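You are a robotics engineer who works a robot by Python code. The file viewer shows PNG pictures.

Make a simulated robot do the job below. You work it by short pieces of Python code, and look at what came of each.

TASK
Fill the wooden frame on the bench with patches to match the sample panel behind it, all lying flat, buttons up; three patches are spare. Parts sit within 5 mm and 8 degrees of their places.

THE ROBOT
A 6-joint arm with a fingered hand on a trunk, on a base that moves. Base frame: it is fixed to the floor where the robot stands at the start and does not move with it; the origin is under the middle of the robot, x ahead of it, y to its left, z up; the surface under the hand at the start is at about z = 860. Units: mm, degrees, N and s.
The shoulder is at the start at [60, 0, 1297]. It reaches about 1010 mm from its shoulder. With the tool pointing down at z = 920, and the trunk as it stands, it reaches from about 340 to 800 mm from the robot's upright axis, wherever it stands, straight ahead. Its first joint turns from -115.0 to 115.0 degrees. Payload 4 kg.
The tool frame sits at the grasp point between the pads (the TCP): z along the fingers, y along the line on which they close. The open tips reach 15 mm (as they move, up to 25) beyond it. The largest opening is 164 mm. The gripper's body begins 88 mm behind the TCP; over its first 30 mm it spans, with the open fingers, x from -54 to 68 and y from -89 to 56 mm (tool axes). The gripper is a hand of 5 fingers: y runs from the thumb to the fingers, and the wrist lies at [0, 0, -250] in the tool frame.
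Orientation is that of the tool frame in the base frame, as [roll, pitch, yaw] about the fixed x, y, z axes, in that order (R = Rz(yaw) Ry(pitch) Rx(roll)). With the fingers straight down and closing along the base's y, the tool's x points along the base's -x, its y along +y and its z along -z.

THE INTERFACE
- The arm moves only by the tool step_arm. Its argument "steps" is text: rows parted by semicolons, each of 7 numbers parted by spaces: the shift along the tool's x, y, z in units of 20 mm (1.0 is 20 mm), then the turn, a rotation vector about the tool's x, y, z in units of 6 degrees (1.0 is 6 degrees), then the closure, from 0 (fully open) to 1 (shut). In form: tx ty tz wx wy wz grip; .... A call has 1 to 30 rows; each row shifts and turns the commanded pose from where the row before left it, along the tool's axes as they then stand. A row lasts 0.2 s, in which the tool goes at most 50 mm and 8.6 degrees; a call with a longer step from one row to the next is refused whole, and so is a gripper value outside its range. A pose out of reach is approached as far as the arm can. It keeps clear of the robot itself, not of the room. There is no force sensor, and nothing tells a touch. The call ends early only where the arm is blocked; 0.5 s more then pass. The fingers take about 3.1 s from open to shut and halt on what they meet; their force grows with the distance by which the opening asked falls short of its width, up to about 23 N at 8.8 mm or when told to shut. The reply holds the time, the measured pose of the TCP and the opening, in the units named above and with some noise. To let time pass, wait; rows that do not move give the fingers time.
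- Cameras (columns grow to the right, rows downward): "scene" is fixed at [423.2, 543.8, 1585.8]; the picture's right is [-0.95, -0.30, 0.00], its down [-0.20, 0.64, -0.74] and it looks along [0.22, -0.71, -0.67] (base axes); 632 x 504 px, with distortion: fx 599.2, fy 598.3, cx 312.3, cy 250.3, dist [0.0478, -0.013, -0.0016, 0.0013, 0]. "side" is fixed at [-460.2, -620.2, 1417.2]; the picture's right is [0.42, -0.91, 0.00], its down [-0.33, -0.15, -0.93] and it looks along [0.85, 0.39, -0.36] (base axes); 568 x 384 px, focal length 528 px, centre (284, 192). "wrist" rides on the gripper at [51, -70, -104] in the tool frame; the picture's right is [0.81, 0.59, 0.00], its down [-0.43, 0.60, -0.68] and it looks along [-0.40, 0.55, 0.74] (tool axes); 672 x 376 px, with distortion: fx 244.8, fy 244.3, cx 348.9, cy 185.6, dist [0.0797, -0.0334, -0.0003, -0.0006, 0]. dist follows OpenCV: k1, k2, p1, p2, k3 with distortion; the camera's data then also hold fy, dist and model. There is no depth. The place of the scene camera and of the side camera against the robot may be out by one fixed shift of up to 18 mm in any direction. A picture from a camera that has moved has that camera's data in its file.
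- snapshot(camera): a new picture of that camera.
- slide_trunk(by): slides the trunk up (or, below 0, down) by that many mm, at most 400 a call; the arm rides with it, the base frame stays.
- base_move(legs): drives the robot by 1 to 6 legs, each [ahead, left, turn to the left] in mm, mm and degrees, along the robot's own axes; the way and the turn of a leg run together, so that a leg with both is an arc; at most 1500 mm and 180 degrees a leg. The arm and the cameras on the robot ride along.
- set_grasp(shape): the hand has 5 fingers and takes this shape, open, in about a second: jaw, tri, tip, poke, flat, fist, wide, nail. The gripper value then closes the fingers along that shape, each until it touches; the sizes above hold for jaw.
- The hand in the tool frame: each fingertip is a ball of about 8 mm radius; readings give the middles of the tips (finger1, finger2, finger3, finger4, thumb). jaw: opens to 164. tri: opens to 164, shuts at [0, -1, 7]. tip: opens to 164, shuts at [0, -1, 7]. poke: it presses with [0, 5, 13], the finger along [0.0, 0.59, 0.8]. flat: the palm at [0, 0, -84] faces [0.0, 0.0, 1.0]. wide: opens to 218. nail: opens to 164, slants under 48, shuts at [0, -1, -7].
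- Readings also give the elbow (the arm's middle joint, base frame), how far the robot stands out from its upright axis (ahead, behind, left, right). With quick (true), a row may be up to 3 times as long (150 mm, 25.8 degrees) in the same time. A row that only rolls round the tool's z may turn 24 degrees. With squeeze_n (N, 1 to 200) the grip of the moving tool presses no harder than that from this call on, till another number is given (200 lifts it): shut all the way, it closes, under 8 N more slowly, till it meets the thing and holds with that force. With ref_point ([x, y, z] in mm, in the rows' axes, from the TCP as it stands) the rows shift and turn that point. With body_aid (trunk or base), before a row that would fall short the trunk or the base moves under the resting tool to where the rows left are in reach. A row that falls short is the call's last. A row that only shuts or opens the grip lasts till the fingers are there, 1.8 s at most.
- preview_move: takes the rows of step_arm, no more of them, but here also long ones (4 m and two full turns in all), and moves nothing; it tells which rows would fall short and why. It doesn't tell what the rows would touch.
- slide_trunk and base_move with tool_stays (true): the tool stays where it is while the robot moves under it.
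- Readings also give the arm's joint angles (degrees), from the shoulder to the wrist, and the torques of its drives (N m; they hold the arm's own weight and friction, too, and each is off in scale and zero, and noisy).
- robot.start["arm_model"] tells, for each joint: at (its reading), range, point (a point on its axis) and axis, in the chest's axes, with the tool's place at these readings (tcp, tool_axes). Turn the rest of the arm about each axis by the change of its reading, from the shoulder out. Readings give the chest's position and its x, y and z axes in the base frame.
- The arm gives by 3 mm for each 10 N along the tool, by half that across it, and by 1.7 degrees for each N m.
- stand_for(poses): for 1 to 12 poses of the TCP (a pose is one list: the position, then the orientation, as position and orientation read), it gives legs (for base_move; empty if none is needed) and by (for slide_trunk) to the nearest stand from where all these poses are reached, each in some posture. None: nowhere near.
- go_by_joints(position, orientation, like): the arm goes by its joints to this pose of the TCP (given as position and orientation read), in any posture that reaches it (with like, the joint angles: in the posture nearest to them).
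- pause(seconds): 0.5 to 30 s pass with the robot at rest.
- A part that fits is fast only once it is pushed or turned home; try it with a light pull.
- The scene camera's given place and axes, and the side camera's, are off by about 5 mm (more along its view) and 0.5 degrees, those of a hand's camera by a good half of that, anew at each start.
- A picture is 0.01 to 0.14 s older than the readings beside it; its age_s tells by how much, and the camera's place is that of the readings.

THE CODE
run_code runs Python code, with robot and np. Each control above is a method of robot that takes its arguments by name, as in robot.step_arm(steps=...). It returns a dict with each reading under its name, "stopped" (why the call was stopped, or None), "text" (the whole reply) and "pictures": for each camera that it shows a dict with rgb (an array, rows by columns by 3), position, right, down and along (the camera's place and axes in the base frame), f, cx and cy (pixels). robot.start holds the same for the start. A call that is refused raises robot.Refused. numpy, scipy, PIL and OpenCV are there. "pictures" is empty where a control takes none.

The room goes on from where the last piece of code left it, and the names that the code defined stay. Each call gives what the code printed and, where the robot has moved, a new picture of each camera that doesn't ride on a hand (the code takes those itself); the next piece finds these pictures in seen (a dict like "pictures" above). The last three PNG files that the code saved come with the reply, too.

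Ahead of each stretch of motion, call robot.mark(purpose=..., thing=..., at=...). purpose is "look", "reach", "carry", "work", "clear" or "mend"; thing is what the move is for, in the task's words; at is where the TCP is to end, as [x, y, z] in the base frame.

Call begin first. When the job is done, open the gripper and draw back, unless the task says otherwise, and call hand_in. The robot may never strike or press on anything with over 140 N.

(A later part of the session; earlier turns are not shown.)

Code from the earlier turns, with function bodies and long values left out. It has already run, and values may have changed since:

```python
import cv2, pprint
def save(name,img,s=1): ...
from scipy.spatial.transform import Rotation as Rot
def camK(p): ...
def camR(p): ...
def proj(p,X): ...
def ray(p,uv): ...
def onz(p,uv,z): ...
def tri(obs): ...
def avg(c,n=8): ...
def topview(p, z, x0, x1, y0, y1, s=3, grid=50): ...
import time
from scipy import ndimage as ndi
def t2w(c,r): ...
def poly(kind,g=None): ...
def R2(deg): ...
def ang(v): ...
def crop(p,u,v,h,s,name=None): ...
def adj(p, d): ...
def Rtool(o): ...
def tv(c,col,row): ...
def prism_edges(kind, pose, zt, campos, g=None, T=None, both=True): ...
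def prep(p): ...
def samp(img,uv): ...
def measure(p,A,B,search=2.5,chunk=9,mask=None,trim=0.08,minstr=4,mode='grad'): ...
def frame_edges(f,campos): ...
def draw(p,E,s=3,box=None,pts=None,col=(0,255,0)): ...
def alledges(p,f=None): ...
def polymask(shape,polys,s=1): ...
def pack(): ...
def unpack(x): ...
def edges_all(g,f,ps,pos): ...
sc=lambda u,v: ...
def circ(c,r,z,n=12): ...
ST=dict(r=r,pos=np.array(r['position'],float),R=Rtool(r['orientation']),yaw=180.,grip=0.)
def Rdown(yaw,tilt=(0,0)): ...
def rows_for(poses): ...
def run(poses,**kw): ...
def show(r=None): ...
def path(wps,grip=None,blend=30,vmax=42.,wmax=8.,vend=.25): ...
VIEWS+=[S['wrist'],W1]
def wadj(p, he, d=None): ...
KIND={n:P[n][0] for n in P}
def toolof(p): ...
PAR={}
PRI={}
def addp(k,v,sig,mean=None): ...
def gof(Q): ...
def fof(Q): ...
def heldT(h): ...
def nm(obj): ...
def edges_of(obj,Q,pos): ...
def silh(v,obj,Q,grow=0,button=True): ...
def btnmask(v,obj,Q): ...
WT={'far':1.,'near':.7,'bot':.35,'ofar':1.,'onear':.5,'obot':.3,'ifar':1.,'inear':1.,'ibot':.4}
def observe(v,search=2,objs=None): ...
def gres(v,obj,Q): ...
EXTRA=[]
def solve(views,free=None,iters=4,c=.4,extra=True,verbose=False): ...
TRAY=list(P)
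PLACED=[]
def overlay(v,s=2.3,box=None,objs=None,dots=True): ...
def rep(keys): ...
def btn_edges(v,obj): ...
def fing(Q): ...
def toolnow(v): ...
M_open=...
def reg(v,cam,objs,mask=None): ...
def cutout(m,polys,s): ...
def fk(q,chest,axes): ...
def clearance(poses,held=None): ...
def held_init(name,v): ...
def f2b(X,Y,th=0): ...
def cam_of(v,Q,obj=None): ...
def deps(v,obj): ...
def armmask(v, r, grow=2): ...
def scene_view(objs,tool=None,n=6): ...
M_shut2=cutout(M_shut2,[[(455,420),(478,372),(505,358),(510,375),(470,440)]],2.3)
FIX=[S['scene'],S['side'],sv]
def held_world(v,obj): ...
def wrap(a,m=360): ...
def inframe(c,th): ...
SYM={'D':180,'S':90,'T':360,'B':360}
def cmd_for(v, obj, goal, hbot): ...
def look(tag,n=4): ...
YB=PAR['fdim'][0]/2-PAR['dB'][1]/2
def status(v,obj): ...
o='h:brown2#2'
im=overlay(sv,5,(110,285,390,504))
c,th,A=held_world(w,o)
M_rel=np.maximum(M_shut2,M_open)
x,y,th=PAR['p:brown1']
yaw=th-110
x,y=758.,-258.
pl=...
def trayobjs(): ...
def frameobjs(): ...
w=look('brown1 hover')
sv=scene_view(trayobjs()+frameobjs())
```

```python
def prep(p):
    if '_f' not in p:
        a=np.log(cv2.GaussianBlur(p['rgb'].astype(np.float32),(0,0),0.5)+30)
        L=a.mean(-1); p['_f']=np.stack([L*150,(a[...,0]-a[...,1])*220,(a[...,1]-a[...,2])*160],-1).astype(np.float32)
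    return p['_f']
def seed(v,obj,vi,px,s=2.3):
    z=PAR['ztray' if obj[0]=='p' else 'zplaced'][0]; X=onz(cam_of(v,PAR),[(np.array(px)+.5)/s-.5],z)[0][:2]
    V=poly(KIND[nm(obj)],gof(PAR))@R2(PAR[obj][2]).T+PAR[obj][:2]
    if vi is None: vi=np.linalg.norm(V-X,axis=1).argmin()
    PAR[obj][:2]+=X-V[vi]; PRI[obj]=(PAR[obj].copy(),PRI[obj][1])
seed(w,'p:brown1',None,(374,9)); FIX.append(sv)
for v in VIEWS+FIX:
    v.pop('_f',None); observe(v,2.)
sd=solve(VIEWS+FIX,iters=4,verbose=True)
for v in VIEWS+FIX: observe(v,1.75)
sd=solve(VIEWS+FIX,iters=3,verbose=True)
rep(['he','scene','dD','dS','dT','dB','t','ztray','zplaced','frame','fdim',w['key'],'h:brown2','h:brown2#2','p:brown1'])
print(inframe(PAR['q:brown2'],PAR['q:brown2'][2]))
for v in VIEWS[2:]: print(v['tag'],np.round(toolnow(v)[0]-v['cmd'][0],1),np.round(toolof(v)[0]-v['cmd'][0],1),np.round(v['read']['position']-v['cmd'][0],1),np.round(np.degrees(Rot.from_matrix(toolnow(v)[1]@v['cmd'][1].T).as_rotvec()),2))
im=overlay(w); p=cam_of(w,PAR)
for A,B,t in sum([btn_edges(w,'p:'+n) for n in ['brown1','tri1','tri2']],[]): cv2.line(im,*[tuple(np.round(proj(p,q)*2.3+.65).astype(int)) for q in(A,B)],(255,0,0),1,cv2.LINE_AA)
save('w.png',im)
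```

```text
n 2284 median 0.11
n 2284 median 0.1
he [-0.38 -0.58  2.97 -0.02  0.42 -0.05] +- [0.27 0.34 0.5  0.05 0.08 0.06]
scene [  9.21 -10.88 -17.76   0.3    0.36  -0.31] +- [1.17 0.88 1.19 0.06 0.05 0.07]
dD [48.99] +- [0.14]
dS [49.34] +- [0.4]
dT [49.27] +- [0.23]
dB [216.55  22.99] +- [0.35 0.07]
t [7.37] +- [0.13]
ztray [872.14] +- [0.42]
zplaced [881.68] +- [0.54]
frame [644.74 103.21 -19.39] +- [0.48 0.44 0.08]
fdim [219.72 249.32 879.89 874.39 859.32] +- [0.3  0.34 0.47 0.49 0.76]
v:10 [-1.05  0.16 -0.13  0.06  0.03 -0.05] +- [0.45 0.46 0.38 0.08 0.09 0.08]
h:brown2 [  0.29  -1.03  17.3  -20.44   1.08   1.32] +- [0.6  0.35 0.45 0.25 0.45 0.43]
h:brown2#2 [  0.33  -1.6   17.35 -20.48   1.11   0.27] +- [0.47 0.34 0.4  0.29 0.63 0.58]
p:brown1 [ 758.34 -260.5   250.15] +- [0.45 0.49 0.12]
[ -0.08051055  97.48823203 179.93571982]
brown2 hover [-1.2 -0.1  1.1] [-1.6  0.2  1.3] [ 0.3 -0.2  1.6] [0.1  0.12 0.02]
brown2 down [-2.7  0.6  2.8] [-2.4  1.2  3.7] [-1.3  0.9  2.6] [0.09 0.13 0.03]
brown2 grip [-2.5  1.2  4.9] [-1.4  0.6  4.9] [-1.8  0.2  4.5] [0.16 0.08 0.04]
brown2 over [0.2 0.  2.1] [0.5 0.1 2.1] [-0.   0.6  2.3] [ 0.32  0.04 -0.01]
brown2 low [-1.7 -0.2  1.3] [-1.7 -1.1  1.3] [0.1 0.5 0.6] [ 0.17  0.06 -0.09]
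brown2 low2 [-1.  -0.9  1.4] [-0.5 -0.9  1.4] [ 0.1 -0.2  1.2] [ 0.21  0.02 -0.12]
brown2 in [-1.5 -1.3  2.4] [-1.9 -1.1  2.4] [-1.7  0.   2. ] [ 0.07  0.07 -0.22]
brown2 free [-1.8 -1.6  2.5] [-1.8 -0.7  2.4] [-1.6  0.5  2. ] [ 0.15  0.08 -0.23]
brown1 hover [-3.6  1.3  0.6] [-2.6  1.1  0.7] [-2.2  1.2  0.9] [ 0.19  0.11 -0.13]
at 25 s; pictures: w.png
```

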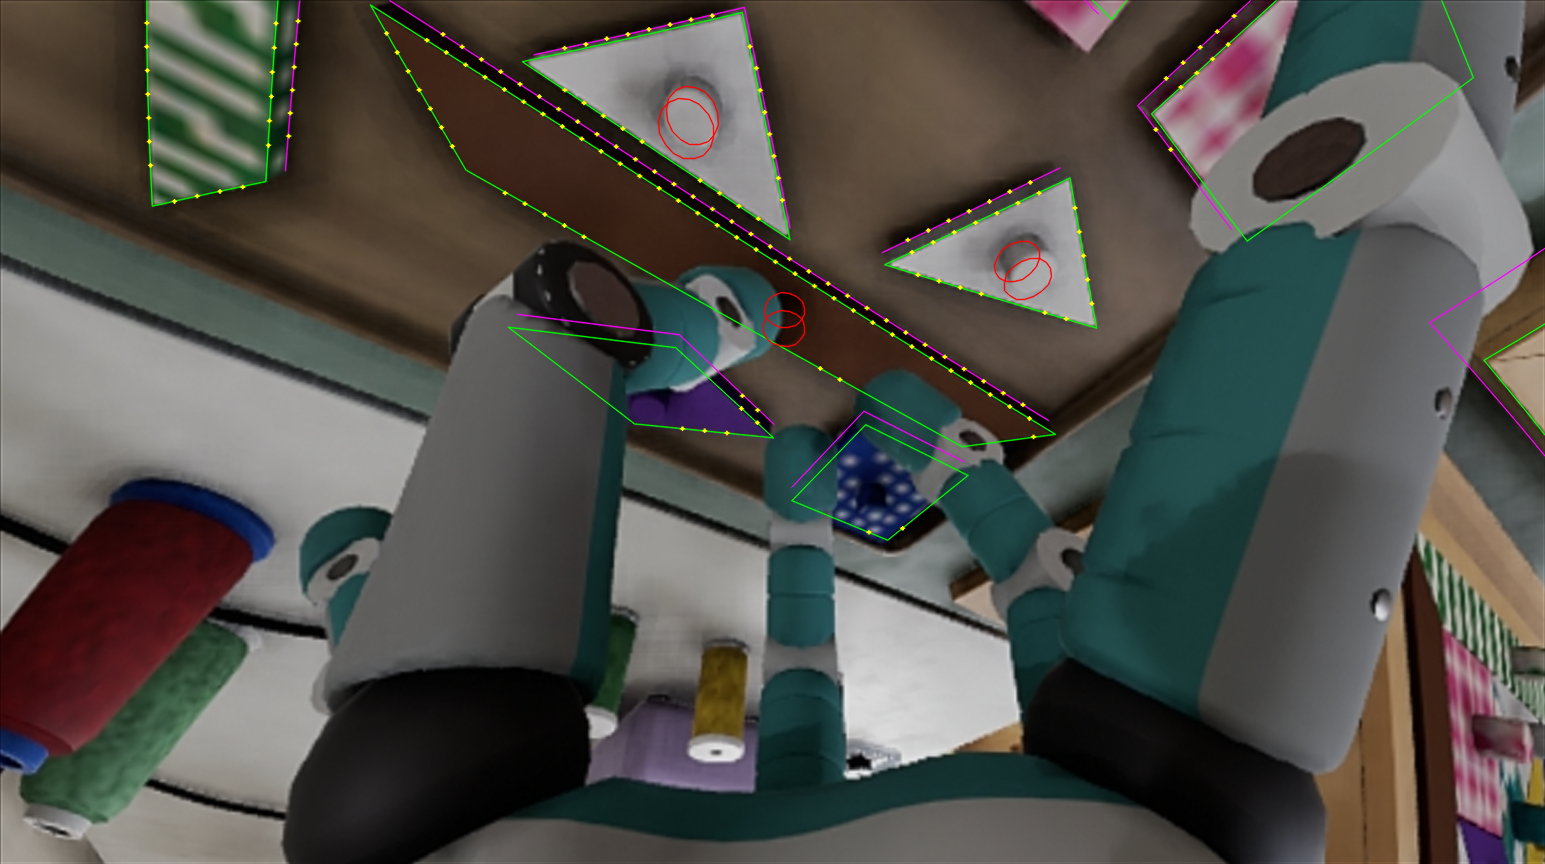

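```python
BOFF={'D':np.zeros(2),'S':np.zeros(2),'B':np.zeros(2),'T':np.array([0,2.75])}
def button(obj): 
    p=PAR[obj]; return p[:2]+R2(p[2])@BOFF[KIND[nm(obj)]]
def pick(name,v,dz=16.6):
    pos,R=toolnow(v); tgt=np.r_[button('p:'+name)-(R@[0,-.4,0])[:2],PAR['ztray'][0]+dz]; g=v['cmd'][0]+tgt-pos; y=ST['yaw']
    print('pick shift',np.round(tgt-pos,1))
    pl=path([[g[0],g[1],g[2]+13,y],[*g,y]],blend=8,vmax=11,vend=.3)
    run(pl+[[*g,y,ST['grip']],[*g,y,1.]],squeeze_n=10); show(); print(ST['r']['joint torques'],ST['r']['fingertips'])
    w=look(name+' grip',3); reg(w,'wrist',[o for o in trayobjs() if o!='p:'+name],M_shut2)
    for s_ in (4,2.5,2): observe(w,s_); solve([w],free=[w['key']],extra=False)
    h=held_init(name,w); print('tool-cmd',np.round(toolnow(w)[0]-w['cmd'][0],1),'held',np.round(h,2))
    k=KIND[name]; b=R2(h[3])@BOFF[k]; m=h.copy(); m[:2]=np.array([.25,-1.0])-[b[0],-b[1]]
    addp('h:'+name,m,[.5,.5,.5,3,1.5,1.5]); TRAY.remove(name)
    return w
w=pick('brown1',w)
save('w.png',overlay(w,1.8,objs=w['objs']+['h:brown1']))
tg=f2b(0,-YB+2.5,0); yw=ST['yaw']+wrap(tg[2]-PAR['p:brown1'][2]); print(tg,yw)
pl=path([[*ST['pos'][:2],945,ST['yaw']],[660,-235,955,165],[590,-110,955,205],[tg[0],tg[1],945,yw],[tg[0],tg[1],918,yw]],blend=22)
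print(len(pl),clearance(pl,('B',PAR['h:brown1']))); print(np.round(pl,0)[:,:4])
```

```text
pick shift [  4.2  -3.4 -29.8]
t 27.6 pos [760.6, -262.4, 890.3] err [-1.6 -1.   2.1] rot err [0.06 0.08 0.01] w 7.3 J [18.6, 68.3, 0.0, 64.9, 0.2, 46.7, -68.9]
[0.43, -24.54, -0.15, -6.75, -0.08, -0.04, 0.1] [[111.7, -36.4, -10.7], [7.8, 9.7, 5.3], [-5.8, 7.5, 6.4], [-113.0, -36.8, -11.6], [-0.6, -13.7, 6.9]]
tool-cmd [-2.4  0.5  2. ] held [  1.43  -0.63  18.   109.98   0.     0.  ]
[612.87260998  12.66776459 -19.39048707] 230.7566468888562
16 (36.0, 'box', 2, 'sphere', 19, array([613.,  13., 918., 231.]))
[[ 762. -261.  898.  140.]
 [ 762. -261.  920.  140.]
 [ 744. -257.  944.  145.]
 [ 713. -249.  950.  152.]
 [ 681. -240.  953.  160.]
 [ 658. -225.  955.  168.]
 [ 642. -203.  955.  175.]
 [ 629. -179.  955.  183.]
 [ 615. -155.  955.  190.]
 [ 602. -132.  955.  198.]
 [ 595. -104.  954.  206.]
 [ 597.  -70.  952.  213.]
 [ 604.  -34.  949.  221.]
 [ 610.   -3.  943.  227.]
 [ 613.   12.  928.  231.]
 [ 613.   13.  918.  231.]]
at 28 s; pictures: scene, side, w.png
```

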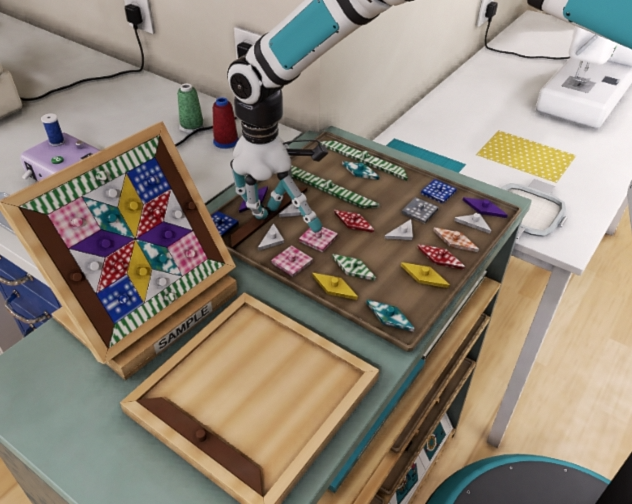

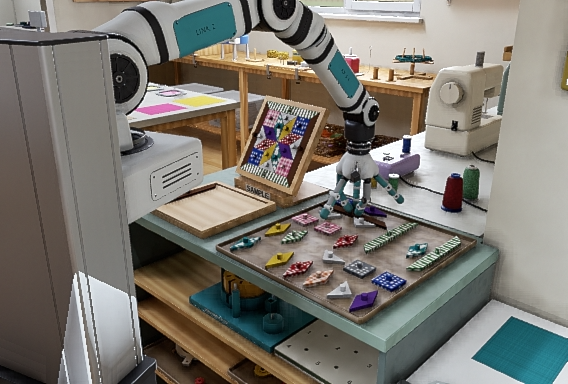

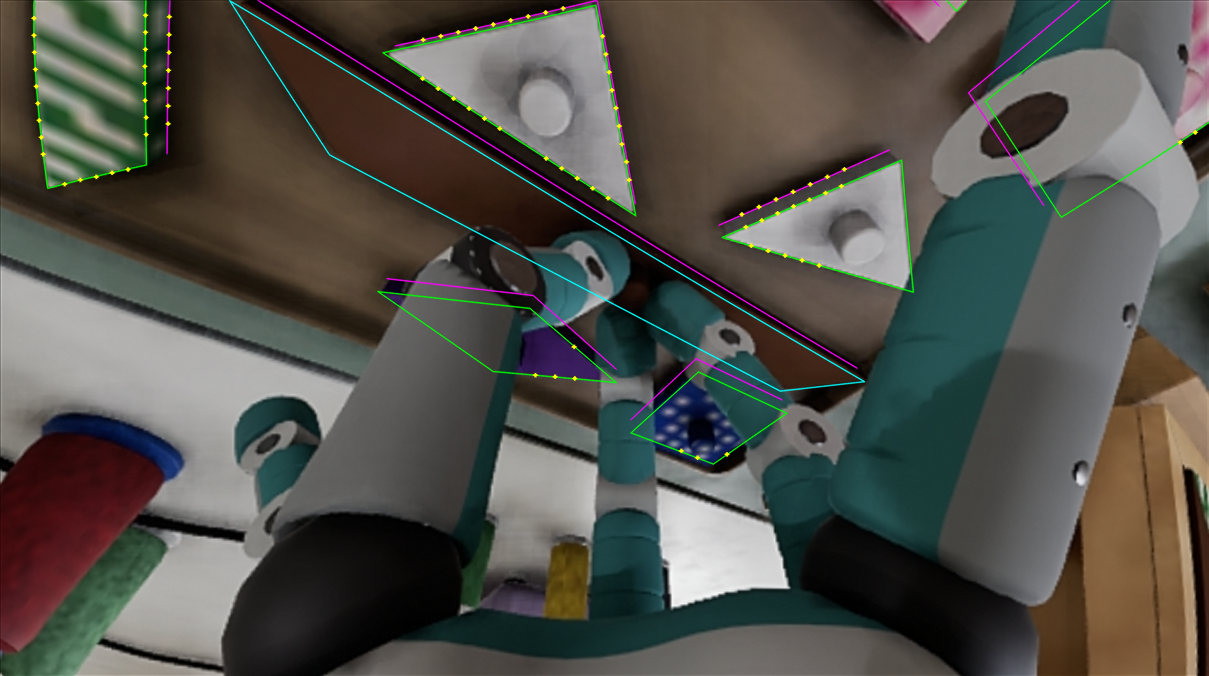

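```python
def bright(v):
    q=dict(v); q['rgb']=np.clip((v['rgb']/255.)**.55*330-20,0,255).astype(np.uint8); return q
def zoomgrip(v,o):
    p=cam_of(bright(v),PAR,o); return draw(p,btn_edges(v,o),7,(300,120,400,210))
wb=[v for v in VIEWS if v['tag']=='brown2 grip'][0]
save('a.png',np.hstack([zoomgrip(wb,'h:brown2'),zoomgrip(w,'h:brown1')]))
```

```text
at 28 s; pictures: a.png
```

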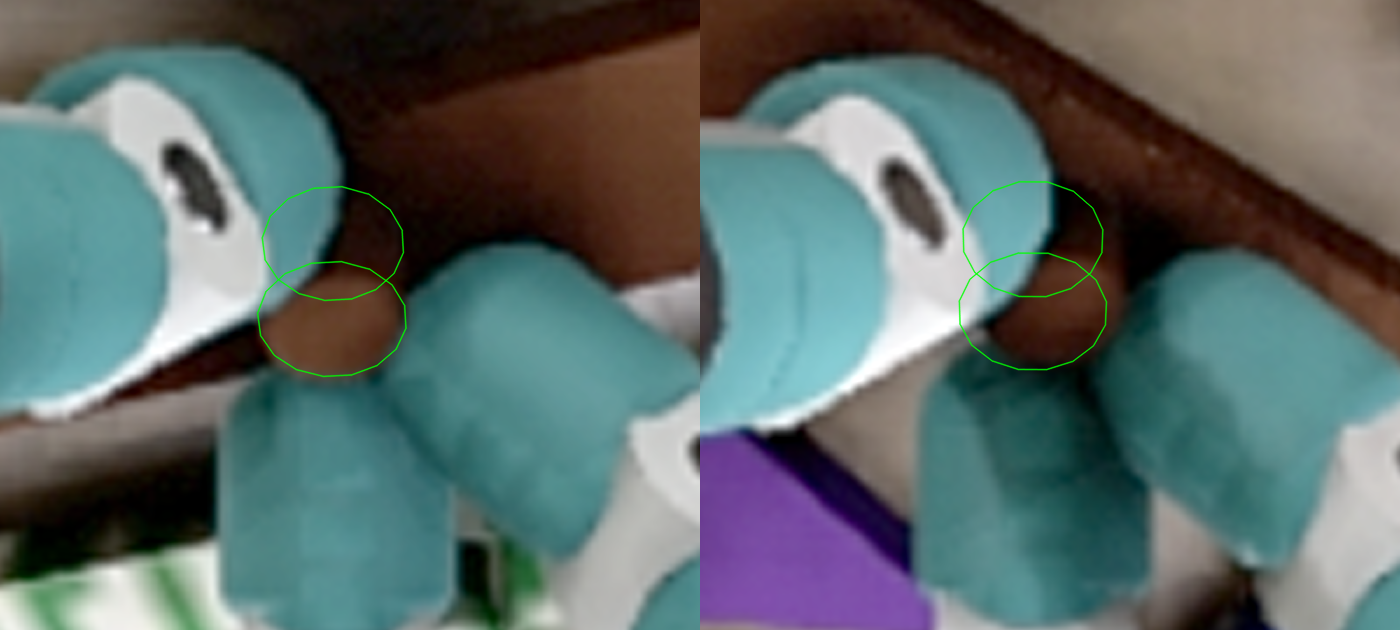

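```python
robot.mark(purpose='carry',thing='brown border patch',at=[*f2b(0,-97.5)[:2],898])
p0=ST['pos'].copy()
run([[p0[0],p0[1],p0[2]+dz,ST['yaw'],1.] for dz in (2,7,15,22)]); show(); print(ST['r']['fingertips'])
wg=w; o='h:brown1'
w=look('brown1 lifted'); reg(w,'wrist',trayobjs()+[o],M_shut2)
for s_ in (6,3,2): observe(w,s_); solve([w],free=[w['key'],o],extra=False)
print(PAR[o]); save('w.png',overlay(w,1.8)); save('a.png',np.hstack([zoomgrip(wg,o),zoomgrip(w,o)]))
```

```text
t 28.9 pos [760.4, -261.4, 912.9] err [-1.8  0.   2.7] rot err [0.06 0.08 0.01] w 6.9 J [18.6, 65.5, 0.0, 66.7, 0.1, 47.7, -68.9]
[[92.6, -29.7, 3.0], [6.5, 10.3, 7.0], [-5.7, 8.1, 5.9], [-90.8, -29.1, 4.2], [-0.2, -12.3, 7.3]]
[  0.52114507  -0.26416942  18.27145108 111.04705637  -1.04447676  -2.15389521]
at 29 s; pictures: scene, side, w.png, a.png
```

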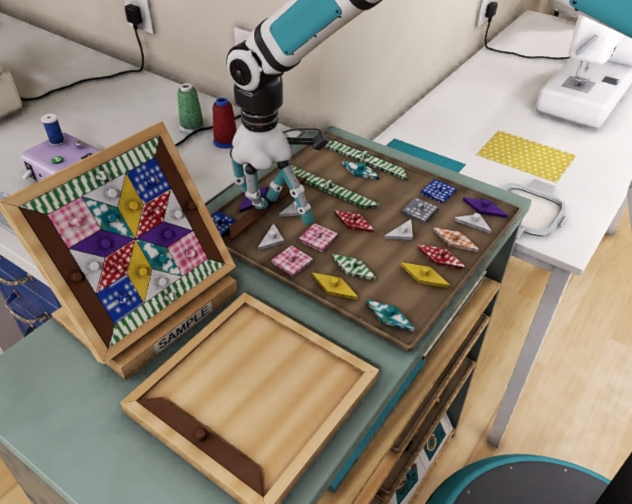

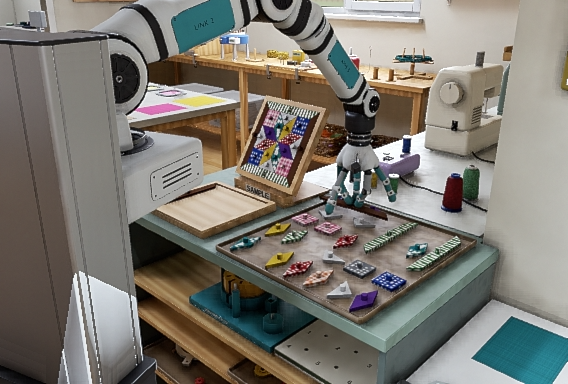

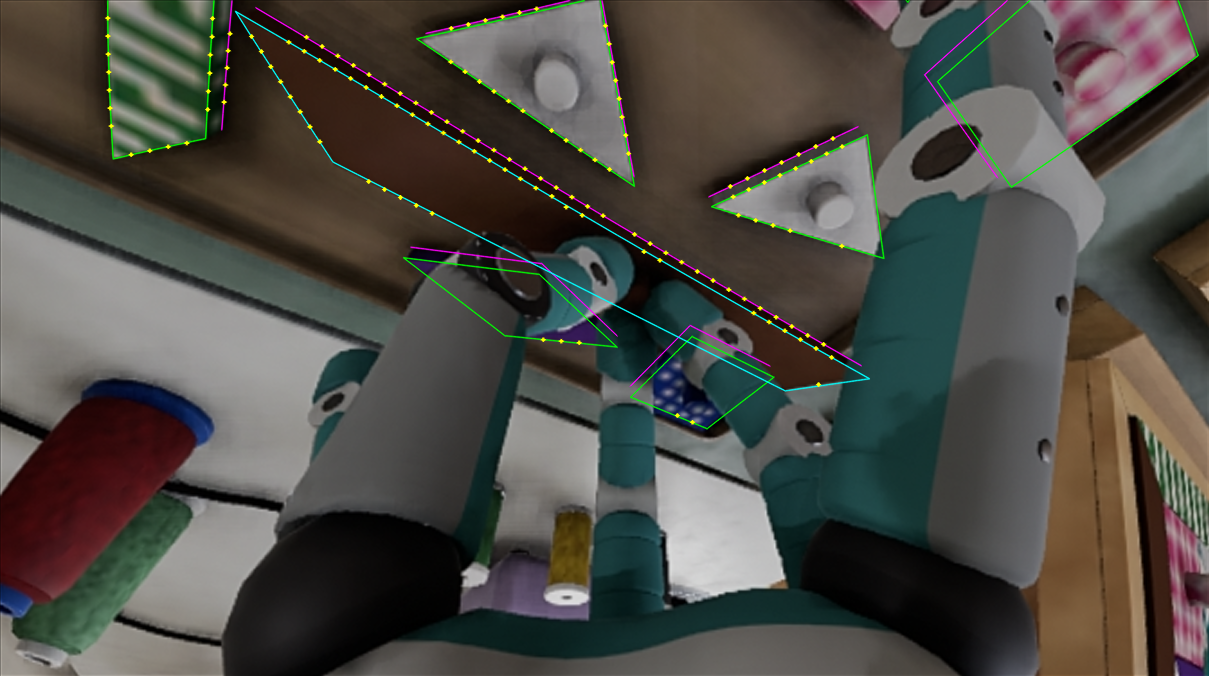

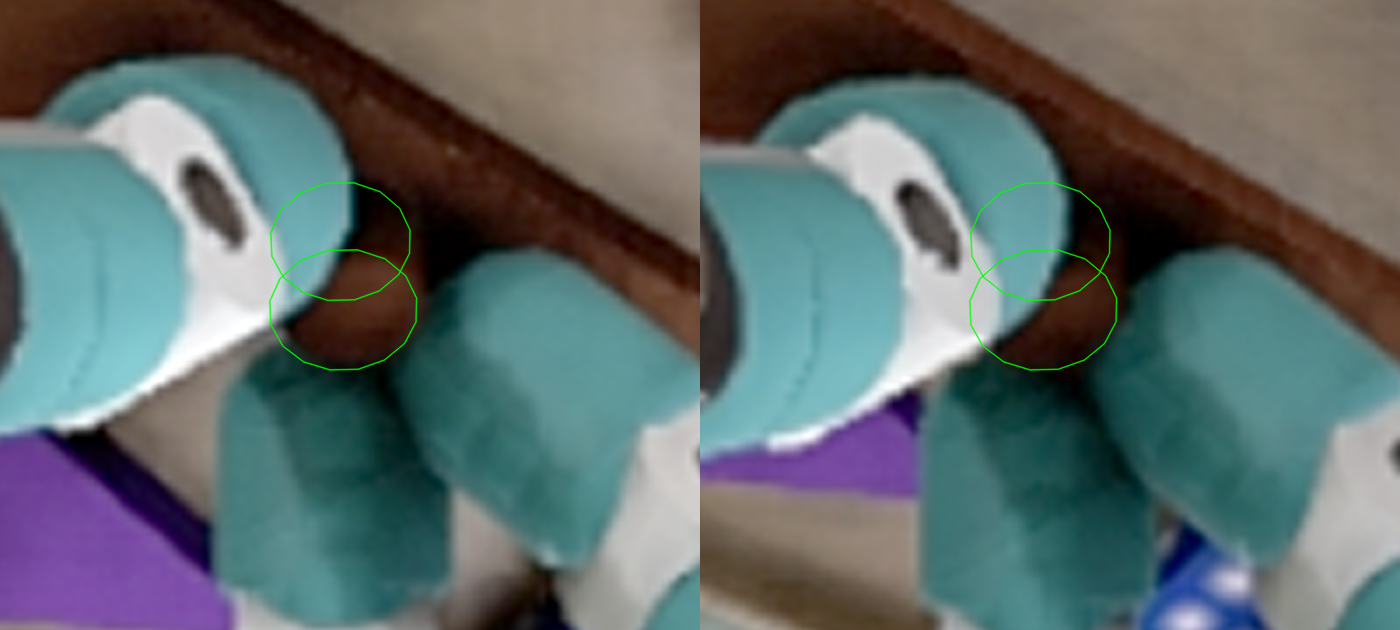

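```python
def place_cmd(o,goal,hbot,yaw_near,off):
    # commanded pose from the in-hand pose and an expected tool-minus-command offset
    h=PAR[o]; g=f2b(*goal); sym=SYM[KIND[nm(o)]]; yaw=yaw_near+wrap(g[2]-h[3]-yaw_near,sym)+.1
    c=Rdown(yaw)@h[:3]
    return np.r_[np.r_[g[:2],PAR['fdim'][3]+PAR['t'][0]+hbot]-c-off,yaw]
g=place_cmd(o,(0,-YB+3,0),13,230,np.array([-1.5,-.3,1.5])); print(g)
pl=path([[*ST['pos'][:2],945,ST['yaw']],[660,-235,955,165],[590,-110,955,205],[g[0],g[1],948,g[3]],[g[0],g[1],g[2]+6,g[3]]],blend=22,vmax=36,vend=.25)
pl+=[[g[0],g[1],g[2]+2,g[3],1.],[*g,1.],[*g,1.]]
print(len(pl),clearance(pl,('B',PAR[o])))
run(pl); show(); print(ST['r']['fingertips'])
oprev=o; o='h:brown1#2'; addp(o,PAR[oprev],[.6,.6,.6,2,2,2])
w=look('brown1 over'); reg(w,'wrist',frameobjs()+[o],M_shut2)
sv=scene_view(frameobjs()+[o],w); FIX.append(sv)
for s_ in (4,2.5,2):
    observe(w,s_); observe(sv,min(s_,2.5)); solve([w,sv],free=[w['key'],o],extra=False)
status(w,o); print(PAR[w['key']],PAR[o])
save('w.png',overlay(w)); im=overlay(sv,4,(110,250,420,504)); save('s.png',im)
```

```text
[614.67458227  14.00763743 911.53002743 229.66245656]
19 (35.6, 'box', 2, 'sphere', 19, array([615.,  14., 912., 230.]))
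t 33.4 pos [614.5, 15.6, 913.5] err [-0.2  1.6  2. ] rot err [ 0.06  0.08 -0.36] w 6.6 J [-7.6, 45.9, 0.0, 109.2, 0.2, 24.8, -131.9]
[[89.3, -29.2, 4.5], [8.0, 9.1, 6.4], [-6.1, 6.8, 6.4], [-89.2, -28.9, 4.8], [-0.2, -12.3, 7.3]]
h:brown1#2 in frame [ -0.07 -93.97   0.24] corner bottoms over floor [ 9.9 11.1 15.4 15.3] tool-cmd [-0.2  0.7  2. ] campose-cmd [-1.3  2.4  1.7] read-cmd [-0.2  1.6  2. ]
[ 0.94940121 -1.56083652  0.43262448 -0.08870233 -0.09913404  0.03536232] [  0.71210955   0.72656199  18.80240785 111.51268583  -2.06579799  -0.98039735]
at 33 s; pictures: scene, side, w.png, s.png
```

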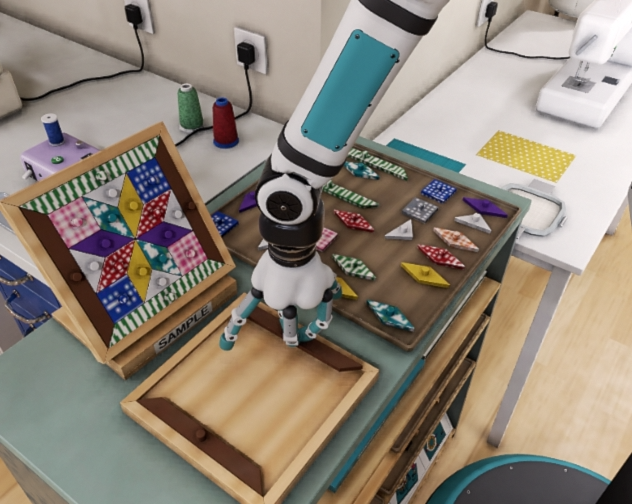

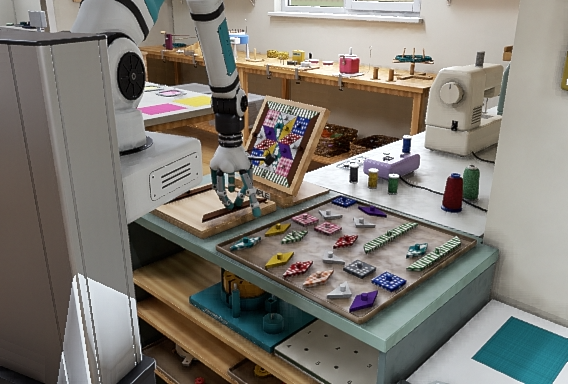

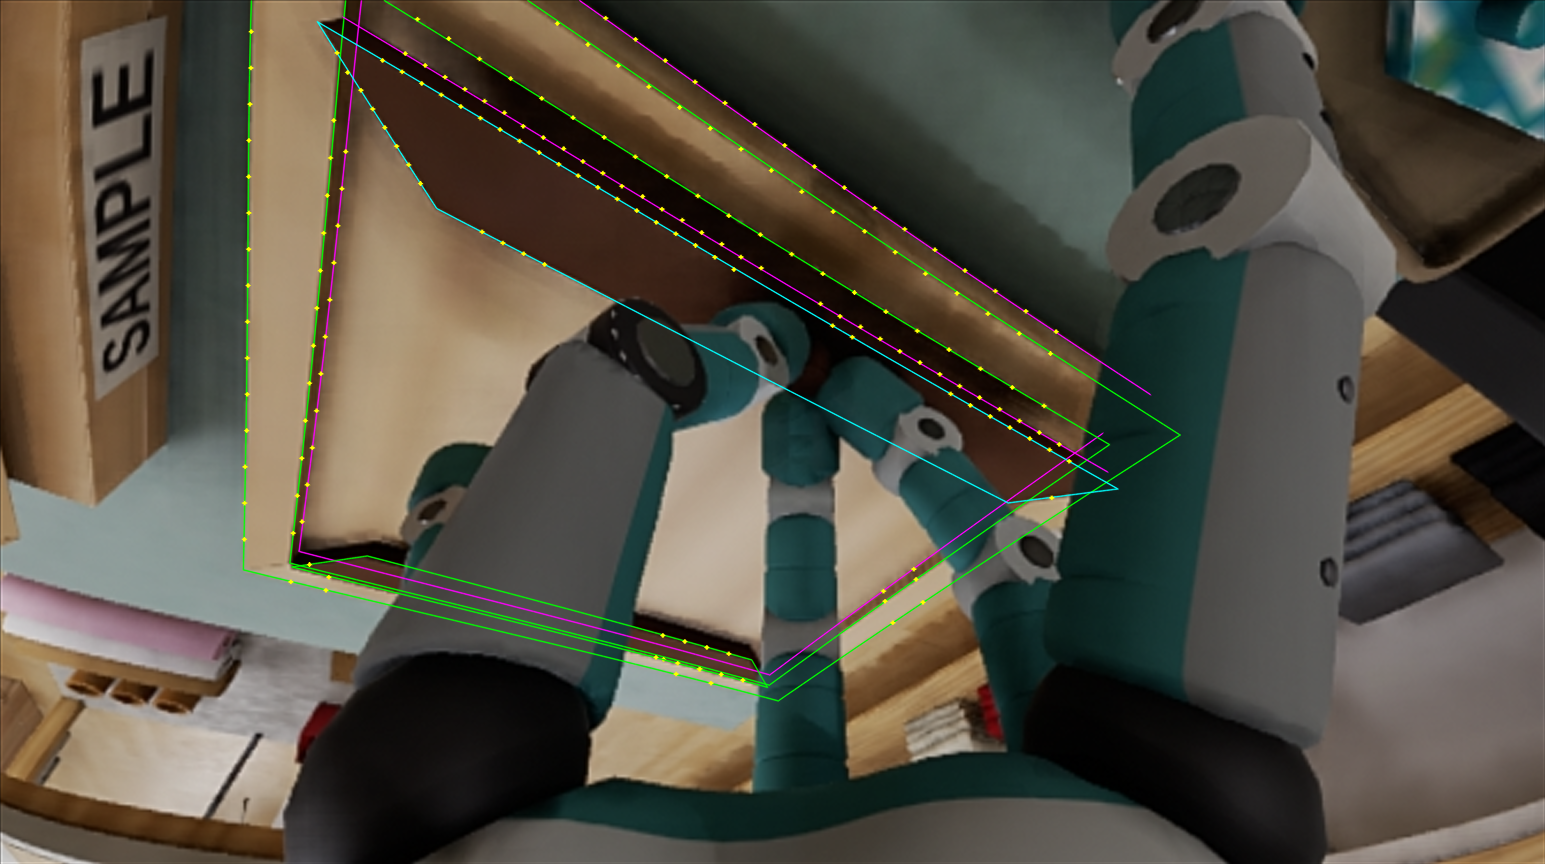

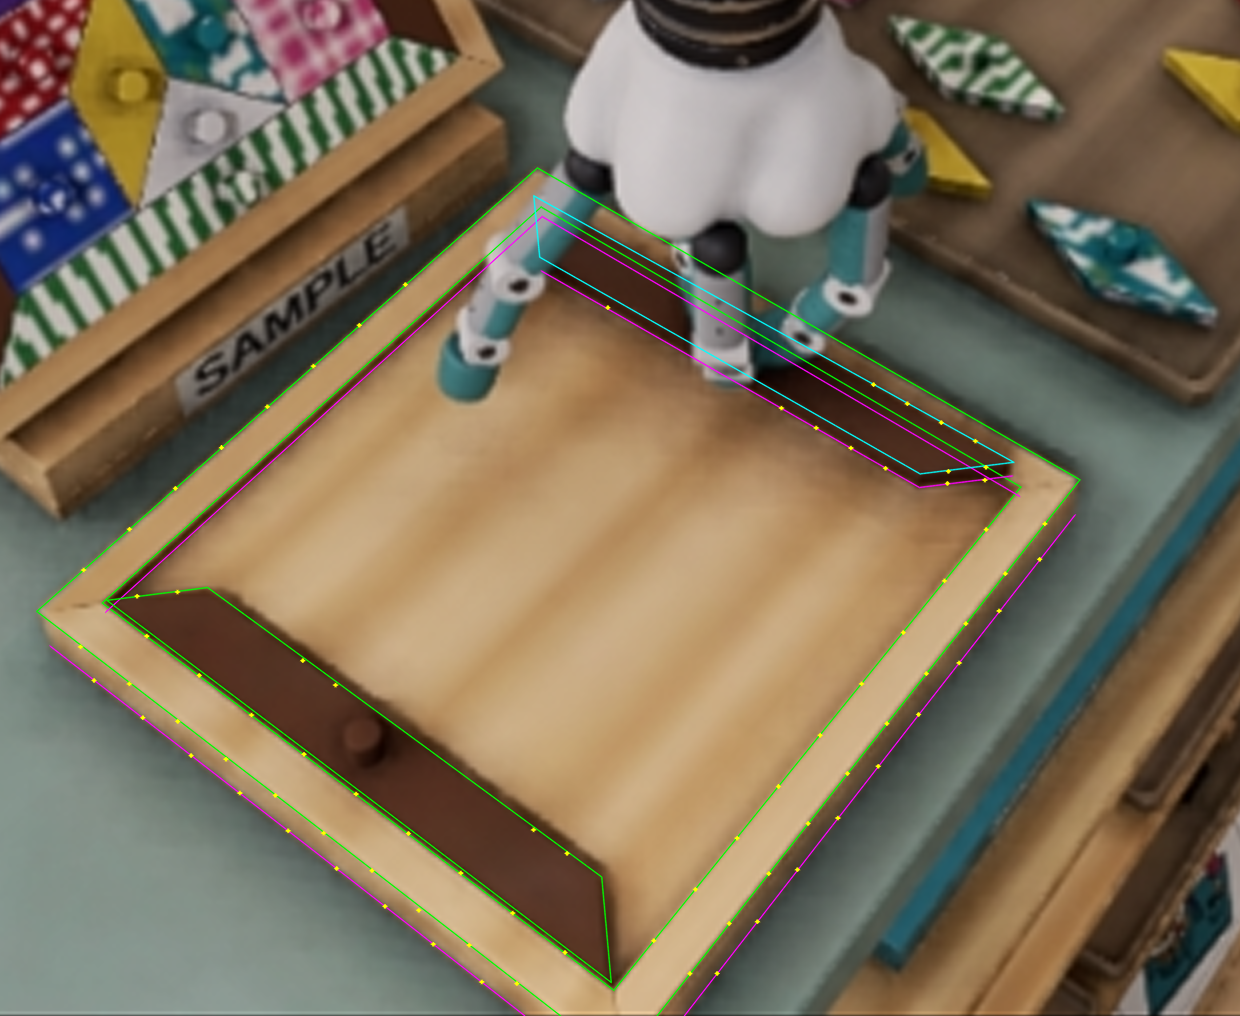

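```python
t0=time.time()
sd=solve(VIEWS+FIX,iters=3,verbose=True)
rep(['he','scene','dB','t','ztray','zplaced','frame','fdim',w['key'],o]); status(w,o); print(inframe(PAR['q:brown2'],PAR['q:brown2'][2]),time.time()-t0)
```

```text
n 2788 median 0.11
he [-0.52 -0.65  2.23 -0.01  0.43 -0.05] +- [0.24 0.28 0.34 0.05 0.06 0.06]
scene [  9.24 -10.81 -18.39   0.25   0.36  -0.32] +- [1.06 0.82 1.14 0.05 0.05 0.06]
dB [216.59  23.04] +- [0.32 0.06]
t [7.42] +- [0.11]
ztray [872.41] +- [0.36]
zplaced [881.95] +- [0.45]
frame [644.51 103.06 -19.4 ] +- [0.41 0.39 0.07]
fdim [219.62 249.07 880.3  874.76 859.4 ] +- [0.27 0.31 0.41 0.42 0.65]
v:13 [ 0.5  -1.13  0.26 -0.07 -0.09  0.03] +- [0.43 0.4  0.39 0.07 0.07 0.06]
h:brown1#2 [  0.87   0.18  18.48 111.54  -2.07  -0.9 ] +- [0.33 0.35 0.39 0.17 0.47 0.63]
h:brown1#2 in frame [ -0.02 -93.79   0.28] corner bottoms over floor [ 9.5 10.8 15.3 15.2] tool-cmd [-0.7  1.1  1.8] campose-cmd [-1.3  2.4  1.7] read-cmd [-0.2  1.6  2. ]
[   0.4644811    97.78574268 -179.85326707] 4.228893518447876
at 33 s; pictures: none, as the robot has not moved
```

```python
YB=PAR['fdim'][0]/2-PAR['dB'][1]/2
pl=[[*cmd_for(w,o,(0.3,-(YB+dy),0),hb),1.] for dy,hb in [(-3,10),(-2.5,7),(-2.5,4),(-1.2,2),(.4,.8),(.7,-.2),(.7,-.2)]]
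run(pl); show(); print(ST['r']['joint torques'],ST['r']['fingertips'])
def measure_held(tag,name,sig=(.5,.5,.5,1.5,2,2),scene=True,mask=None,srch=(4,2.5,2)):
    global o,w,sv
    oprev=o; o='h:%s#%d'%(name,len([k for k in PAR if k.startswith('h:'+name)])+1); addp(o,PAR[oprev],sig)
    w=look(tag); reg(w,'wrist',frameobjs()+[o],M_shut2 if mask is None else mask); vs=[w]
    if scene: sv=scene_view(frameobjs()+[o],w); FIX.append(sv); vs.append(sv)
    for s_ in srch:
        for v in vs: observe(v,s_ if v is w else min(s_,2.))
        solve(vs,free=[w['key'],o],extra=False)
    status(w,o); print(np.round(PAR[w['key']],2),np.round(PAR[o],2))
measure_held('brown1 in','brown1')
save('w.png',overlay(w,2))
```

```text
t 34.8 pos [613.0, 10.2, 901.0] err [-0.3  1.2  2.4] rot err [ 0.23 -0.2   0.01] w 6.8 J [-6.9, 47.5, 0.0, 108.8, 0.4, 23.5, -132.8]
[2.48, -18.64, -0.01, -3.24, -0.35, 0.1, 0.15] [[89.3, -29.2, 4.5], [6.7, 8.6, 5.9], [-5.9, 8.7, 6.0], [-89.2, -28.9, 4.8], [0.1, -10.6, 7.2]]
h:brown1#3 in frame [  1.04 -99.17  -0.04] corner bottoms over floor [-0.4  1.8  1.2 -1.2] tool-cmd [0.1 1.2 2.2] campose-cmd [0.3 1.  2.1] read-cmd [-0.3  1.2  2.4]
[-0.3   0.18  0.15 -0.01 -0.06 -0.02] [  1.35  -0.04  18.34 111.29  -1.86  -5.14]
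at 35 s; pictures: scene, side, w.png
```

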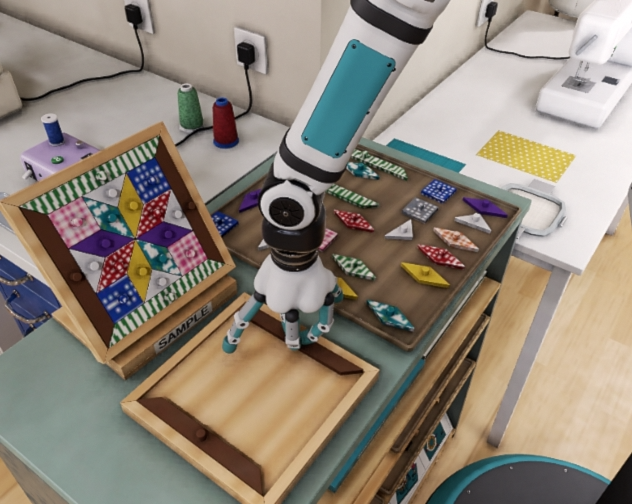

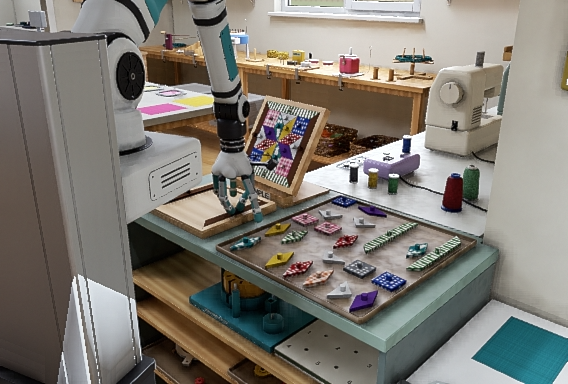

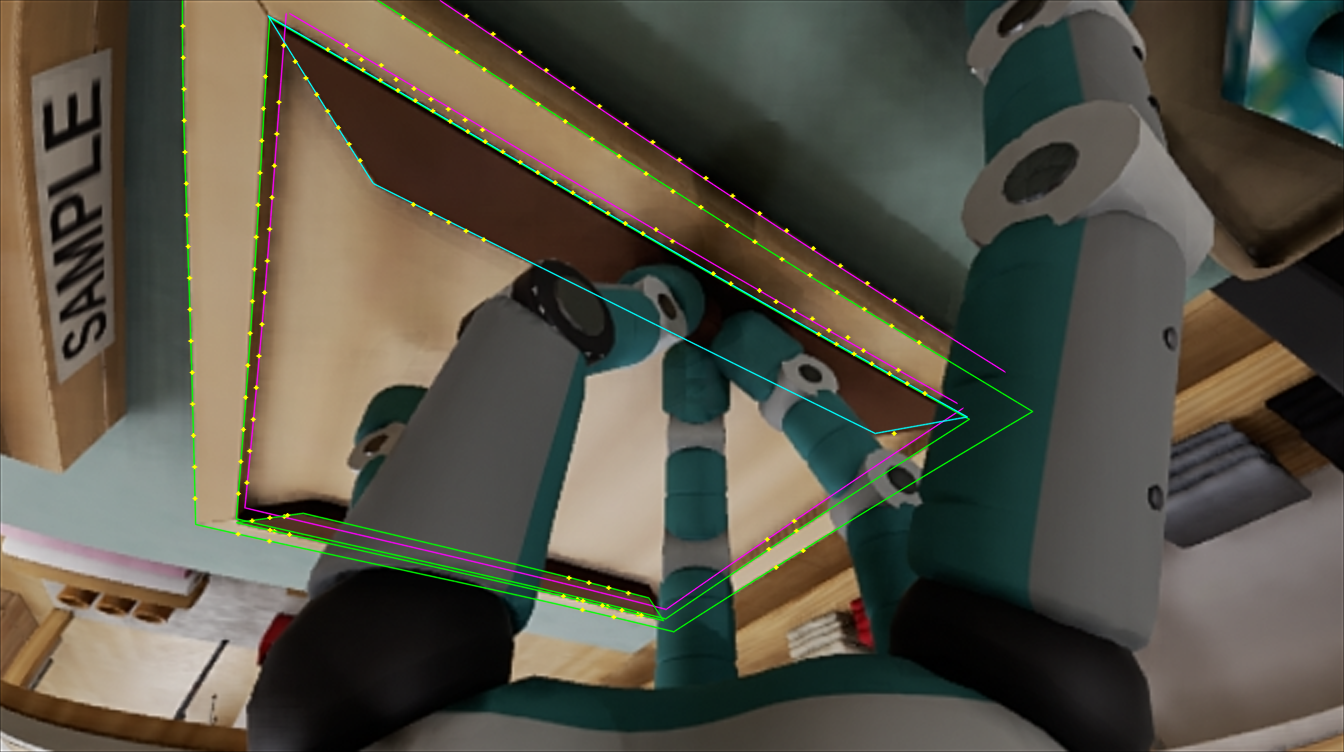

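```python
from scipy.spatial import cKDTree
def wtool(v):
    tv_=v if v['cam']=='wrist' else v['tool']; pos,R=toolnow(tv_); T=np.eye(4); T[:3,:3]=R; T[:3,3]=pos; return T
def solids(v):
    out=[]; g=gof(PAR)
    for obj in v['objs']:
        if obj=='frame':
            f=fof(PAR); a,b=f['inn']/2,f['out']/2
            for k in range(4):
                T=np.eye(4); T[:2,:2]=R2(f['th']+90*k); T[:3,3]=[f['x'],f['y'],f['ztop']]
                out.append((obj,np.linalg.inv(T),np.array([[a,-b],[b,-b],[b,b],[a,b]]),f['ztop']-f['zb']))
            continue
        if obj[0]=='h': T=wtool(v)@heldT(PAR[obj])
        else:
            T=np.eye(4); T[:2,:2]=R2(PAR[obj][2]); T[:3,3]=[*PAR[obj][:2],PAR['ztray' if obj[0]=='p' else 'zplaced'][0]]
        out.append((obj,np.linalg.inv(T),poly(KIND[nm(obj)],g),g['t']))
    return out
def occluded(X,C,sol,owner):
    occ=np.zeros(len(X),bool)
    for obj,Ti,V,th in sol:
        if obj==owner and obj!='frame': continue
        x=X@Ti[:3,:3].T+Ti[:3,3]; d=(Ti[:3,:3]@C+Ti[:3,3])-x; L=np.linalg.norm(d,axis=1)
        e=np.roll(V,-1,0)-V; n=np.c_[e[:,1],-e[:,0]]; n/=np.linalg.norm(n,axis=1,keepdims=True)
        N=np.r_[np.c_[n,np.zeros(len(n))],[[0,0,1],[0,0,-1]]]; o_=np.r_[(n*V).sum(1),0,th]-.05
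        num=o_-x@N.T; den=d@N.T
        with np.errstate(divide='ignore',invalid='ignore'): t=num/den
        lo=np.where(den<0,t,-np.inf).max(1); hi=np.where(den>0,t,np.inf).min(1)
        occ|=(np.minimum(hi,1)-np.maximum(lo,0))*L>.3
    return occ
def btnmask(v,obj,Q):
    p=cam_of(v,Q,obj); m=np.zeros(v['rgb'].shape[:2],np.uint8); a=np.linspace(0,6.28,12); b=BOFF[KIND[nm(obj)]]
    X=np.concatenate([np.c_[b[0]+6.3*np.cos(a),b[1]+6.3*np.sin(a),np.full(12,z)] for z in(0,10.3)])
    if obj[0]=='h': T=heldT(Q[obj]); X=X@T[:3,:3].T+T[:3,3]
    else: X=np.c_[X[:,:2]@R2(Q[obj][2]).T,X[:,2]]+[*Q[obj][:2],Q['ztray' if obj[0]=='p' else 'zplaced'][0]]
    uv=proj(p,X)
    if (np.abs(uv)<3000).all(): cv2.fillConvexPoly(m,cv2.convexHull(np.round(uv*8).astype(np.int32)),1,8,3)
    return m.astype(np.float32)
def observe(v,search=2,objs=None):
    v.setdefault('obs',{}); img=prep(v); Hh,Ww=img.shape[:2]
    m=(v['mask'] if v.get('mask') is not None else np.zeros((Hh,Ww),np.float32)).copy()
    for o_ in v['objs']:
        if o_!='frame': m=np.maximum(m,btnmask(v,o_,PAR))
    sol=solids(v); pw=cam_of(v,PAR); C=pw['position']; ED=[]
    for obj in v['objs']:
        p=cam_of(v,PAR,obj); E=edges_of(obj,PAR,p['position']); T=wtool(v) if obj[0]=='h' else np.eye(4)
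        for i,(A,B,tag) in enumerate(E):
            if tag=='hid': continue
            Ln=np.linalg.norm(B-A); tt=np.linspace(0,1,int(Ln*2.5)+2); X=A+(B-A)*tt[:,None]; uv=proj(p,X)
            ok=(uv[:,0]>3)&(uv[:,0]<Ww-4)&(uv[:,1]>3)&(uv[:,1]<Hh-4)
            if ok.sum()<5: continue
            ok&=~occluded(X@T[:3,:3].T+T[:3,3],C,sol,obj)
            d=np.gradient(uv,axis=0); ds=np.linalg.norm(d,axis=1)+1e-9; d/=ds[:,None]; nr=np.c_[-d[:,1],d[:,0]]
            out=np.cross(B-A,[0,0,1. if obj[0]!='h' else -1.])/Ln*(-1 if tag[0]=='i' else 1)
            sg=np.sign(((proj(p,X+out*.5)-uv)*nr).sum(1)[ok].sum() if ok.any() else 1); nr=nr*sg
            ED.append(dict(obj=obj,i=i,tag=tag,tt=tt,uv=uv,ok=ok,nr=nr,ds=ds,Ln=Ln))
    if not ED: v['obs']={}; return
    U=np.concatenate([e['uv'][e['ok']] for e in ED]); Nn=np.concatenate([e['nr'][e['ok']] for e in ED]); ID=np.concatenate([np.full(e['ok'].sum(),k) for k,e in enumerate(ED)])
    tree=cKDTree(U); res={obj:[] for obj in (objs or v['objs'])}; ch=10 if v['cam']=='wrist' else 8
    for k,e in enumerate(ED):
        if e['obj'] not in res or (e['obj'],e['i']) in v.get('skip',()): continue
        ok=e['ok']&(e['tt']*e['Ln']>3)&((1-e['tt'])*e['Ln']>3)
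        ok&=samp(m,e['uv'][:,None,:]+np.array([-1,0,1])[None,:,None]*min(search,2.5)*e['nr'][:,None,:]).max(1)<.01
        lab,nl=ndi.label(ok)
        for l in range(1,nl+1):
            idx=np.where(lab==l)[0]; s=np.cumsum(e['ds'][idx])
            if s[-1]<4: continue
            nch=max(1,int(round(s[-1]/(ch*(1.5 if e['obj']=='frame' else 1)))))
            for part in np.array_split(idx,nch):
                if len(part)<2: continue
                c=part[len(part)//2]; q=e['uv'][part]; nr=e['nr'][c]; tag=e['tag']
                nb=np.array(tree.query_ball_point(e['uv'][c],7),int); nb=nb[(ID[nb]!=k)&(np.abs(Nn[nb]@nr)>.93)]
                dd=(U[nb]-e['uv'][c])@nr; own=np.array([ED[j]['obj']==e['obj'] for j in ID[nb]],bool)
                dother=np.abs(dd[~own]).min() if (~own).any() else 99; down=np.abs(dd[own]).min() if own.any() else 99
                s_=search; pol=False; wt=WT[tag]
                if 'bot' in tag:
                    if dother<4 or e['obj'][0]=='q' or (tag=='ibot' and down<3): continue
                    if down>=3: s_=min(s_,max(1.5,down*.6))
                else:
                    if dother<7:
                        if dother<1.2 and tag.endswith('near'): continue
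                        if dother<1.2 and e['obj']=='frame': continue
                        pol=dother>=1.2; wt*=.7 if dother>2.5 else .4
                    elif tag.endswith('near'):
                        if down<2.5: continue
                        pol=True
                offs=np.arange(-s_,s_+.01,.25); pp=q[:,None,:]+offs[None,:,None]*nr; gr=samp(img,pp-.6*nr)-samp(img,pp+.6*nr)
                prof=np.maximum(gr[...,0].mean(0),0) if pol else np.sqrt(np.linalg.norm(gr,axis=-1)).mean(0)**2
                pk=[i for i in range(1,len(offs)-1) if prof[i]>=prof[i-1] and prof[i]>=prof[i+1] and prof[i]>5]
                if not pk: continue
                i=max(pk,key=lambda i:prof[i]*np.exp(-.5*(offs[i]/(s_*.9))**2)); lo,hi=max(0,i-3),min(len(offs),i+4); cf=np.polyfit(offs[lo:hi],prof[lo:hi],2)
                of=np.clip(-cf[1]/2/cf[0],offs[i]-.4,offs[i]+.4) if cf[0]<0 else offs[i]
                res[e['obj']].append((e['i'],e['tt'][c],*(e['uv'][c]+of*nr),*nr,prof[i],wt*min(1,prof[i]/20)))
    for obj in res: v['obs'][obj]=np.array(res[obj]).reshape(-1,8)
PAR[o]=np.array([.9,.2,18.4,111.4,-.3,0.]); PRI[o]=(PAR[o].copy(),np.array([.6,.6,.6,1,.7,.7]))
for s_ in (3,2,2):
    for v in (w,sv): observe(v,s_ if v is w else 2.)
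    solve([w,sv],free=[w['key'],o],extra=False)
status(w,o); print(np.round(PAR[w['key']],2),np.round(PAR[o],2))
save('w.png',overlay(w,2))
q=bright(w); save('a.png',draw(q,[],8,(115,0,235,100)))
```

```text
h:brown1#3 in frame [  0.57 -97.97   0.02] corner bottoms over floor [-0.   0.5  1.4  1.2] tool-cmd [0.2 1.4 2.2] campose-cmd [0.3 1.  2.1] read-cmd [-0.3  1.2  2.4]
[-0.2   0.48  0.1  -0.02 -0.07 -0.02] [  0.69   0.74  17.86 111.35  -0.62  -0.45]
at 35 s; pictures: w.png, a.png
```

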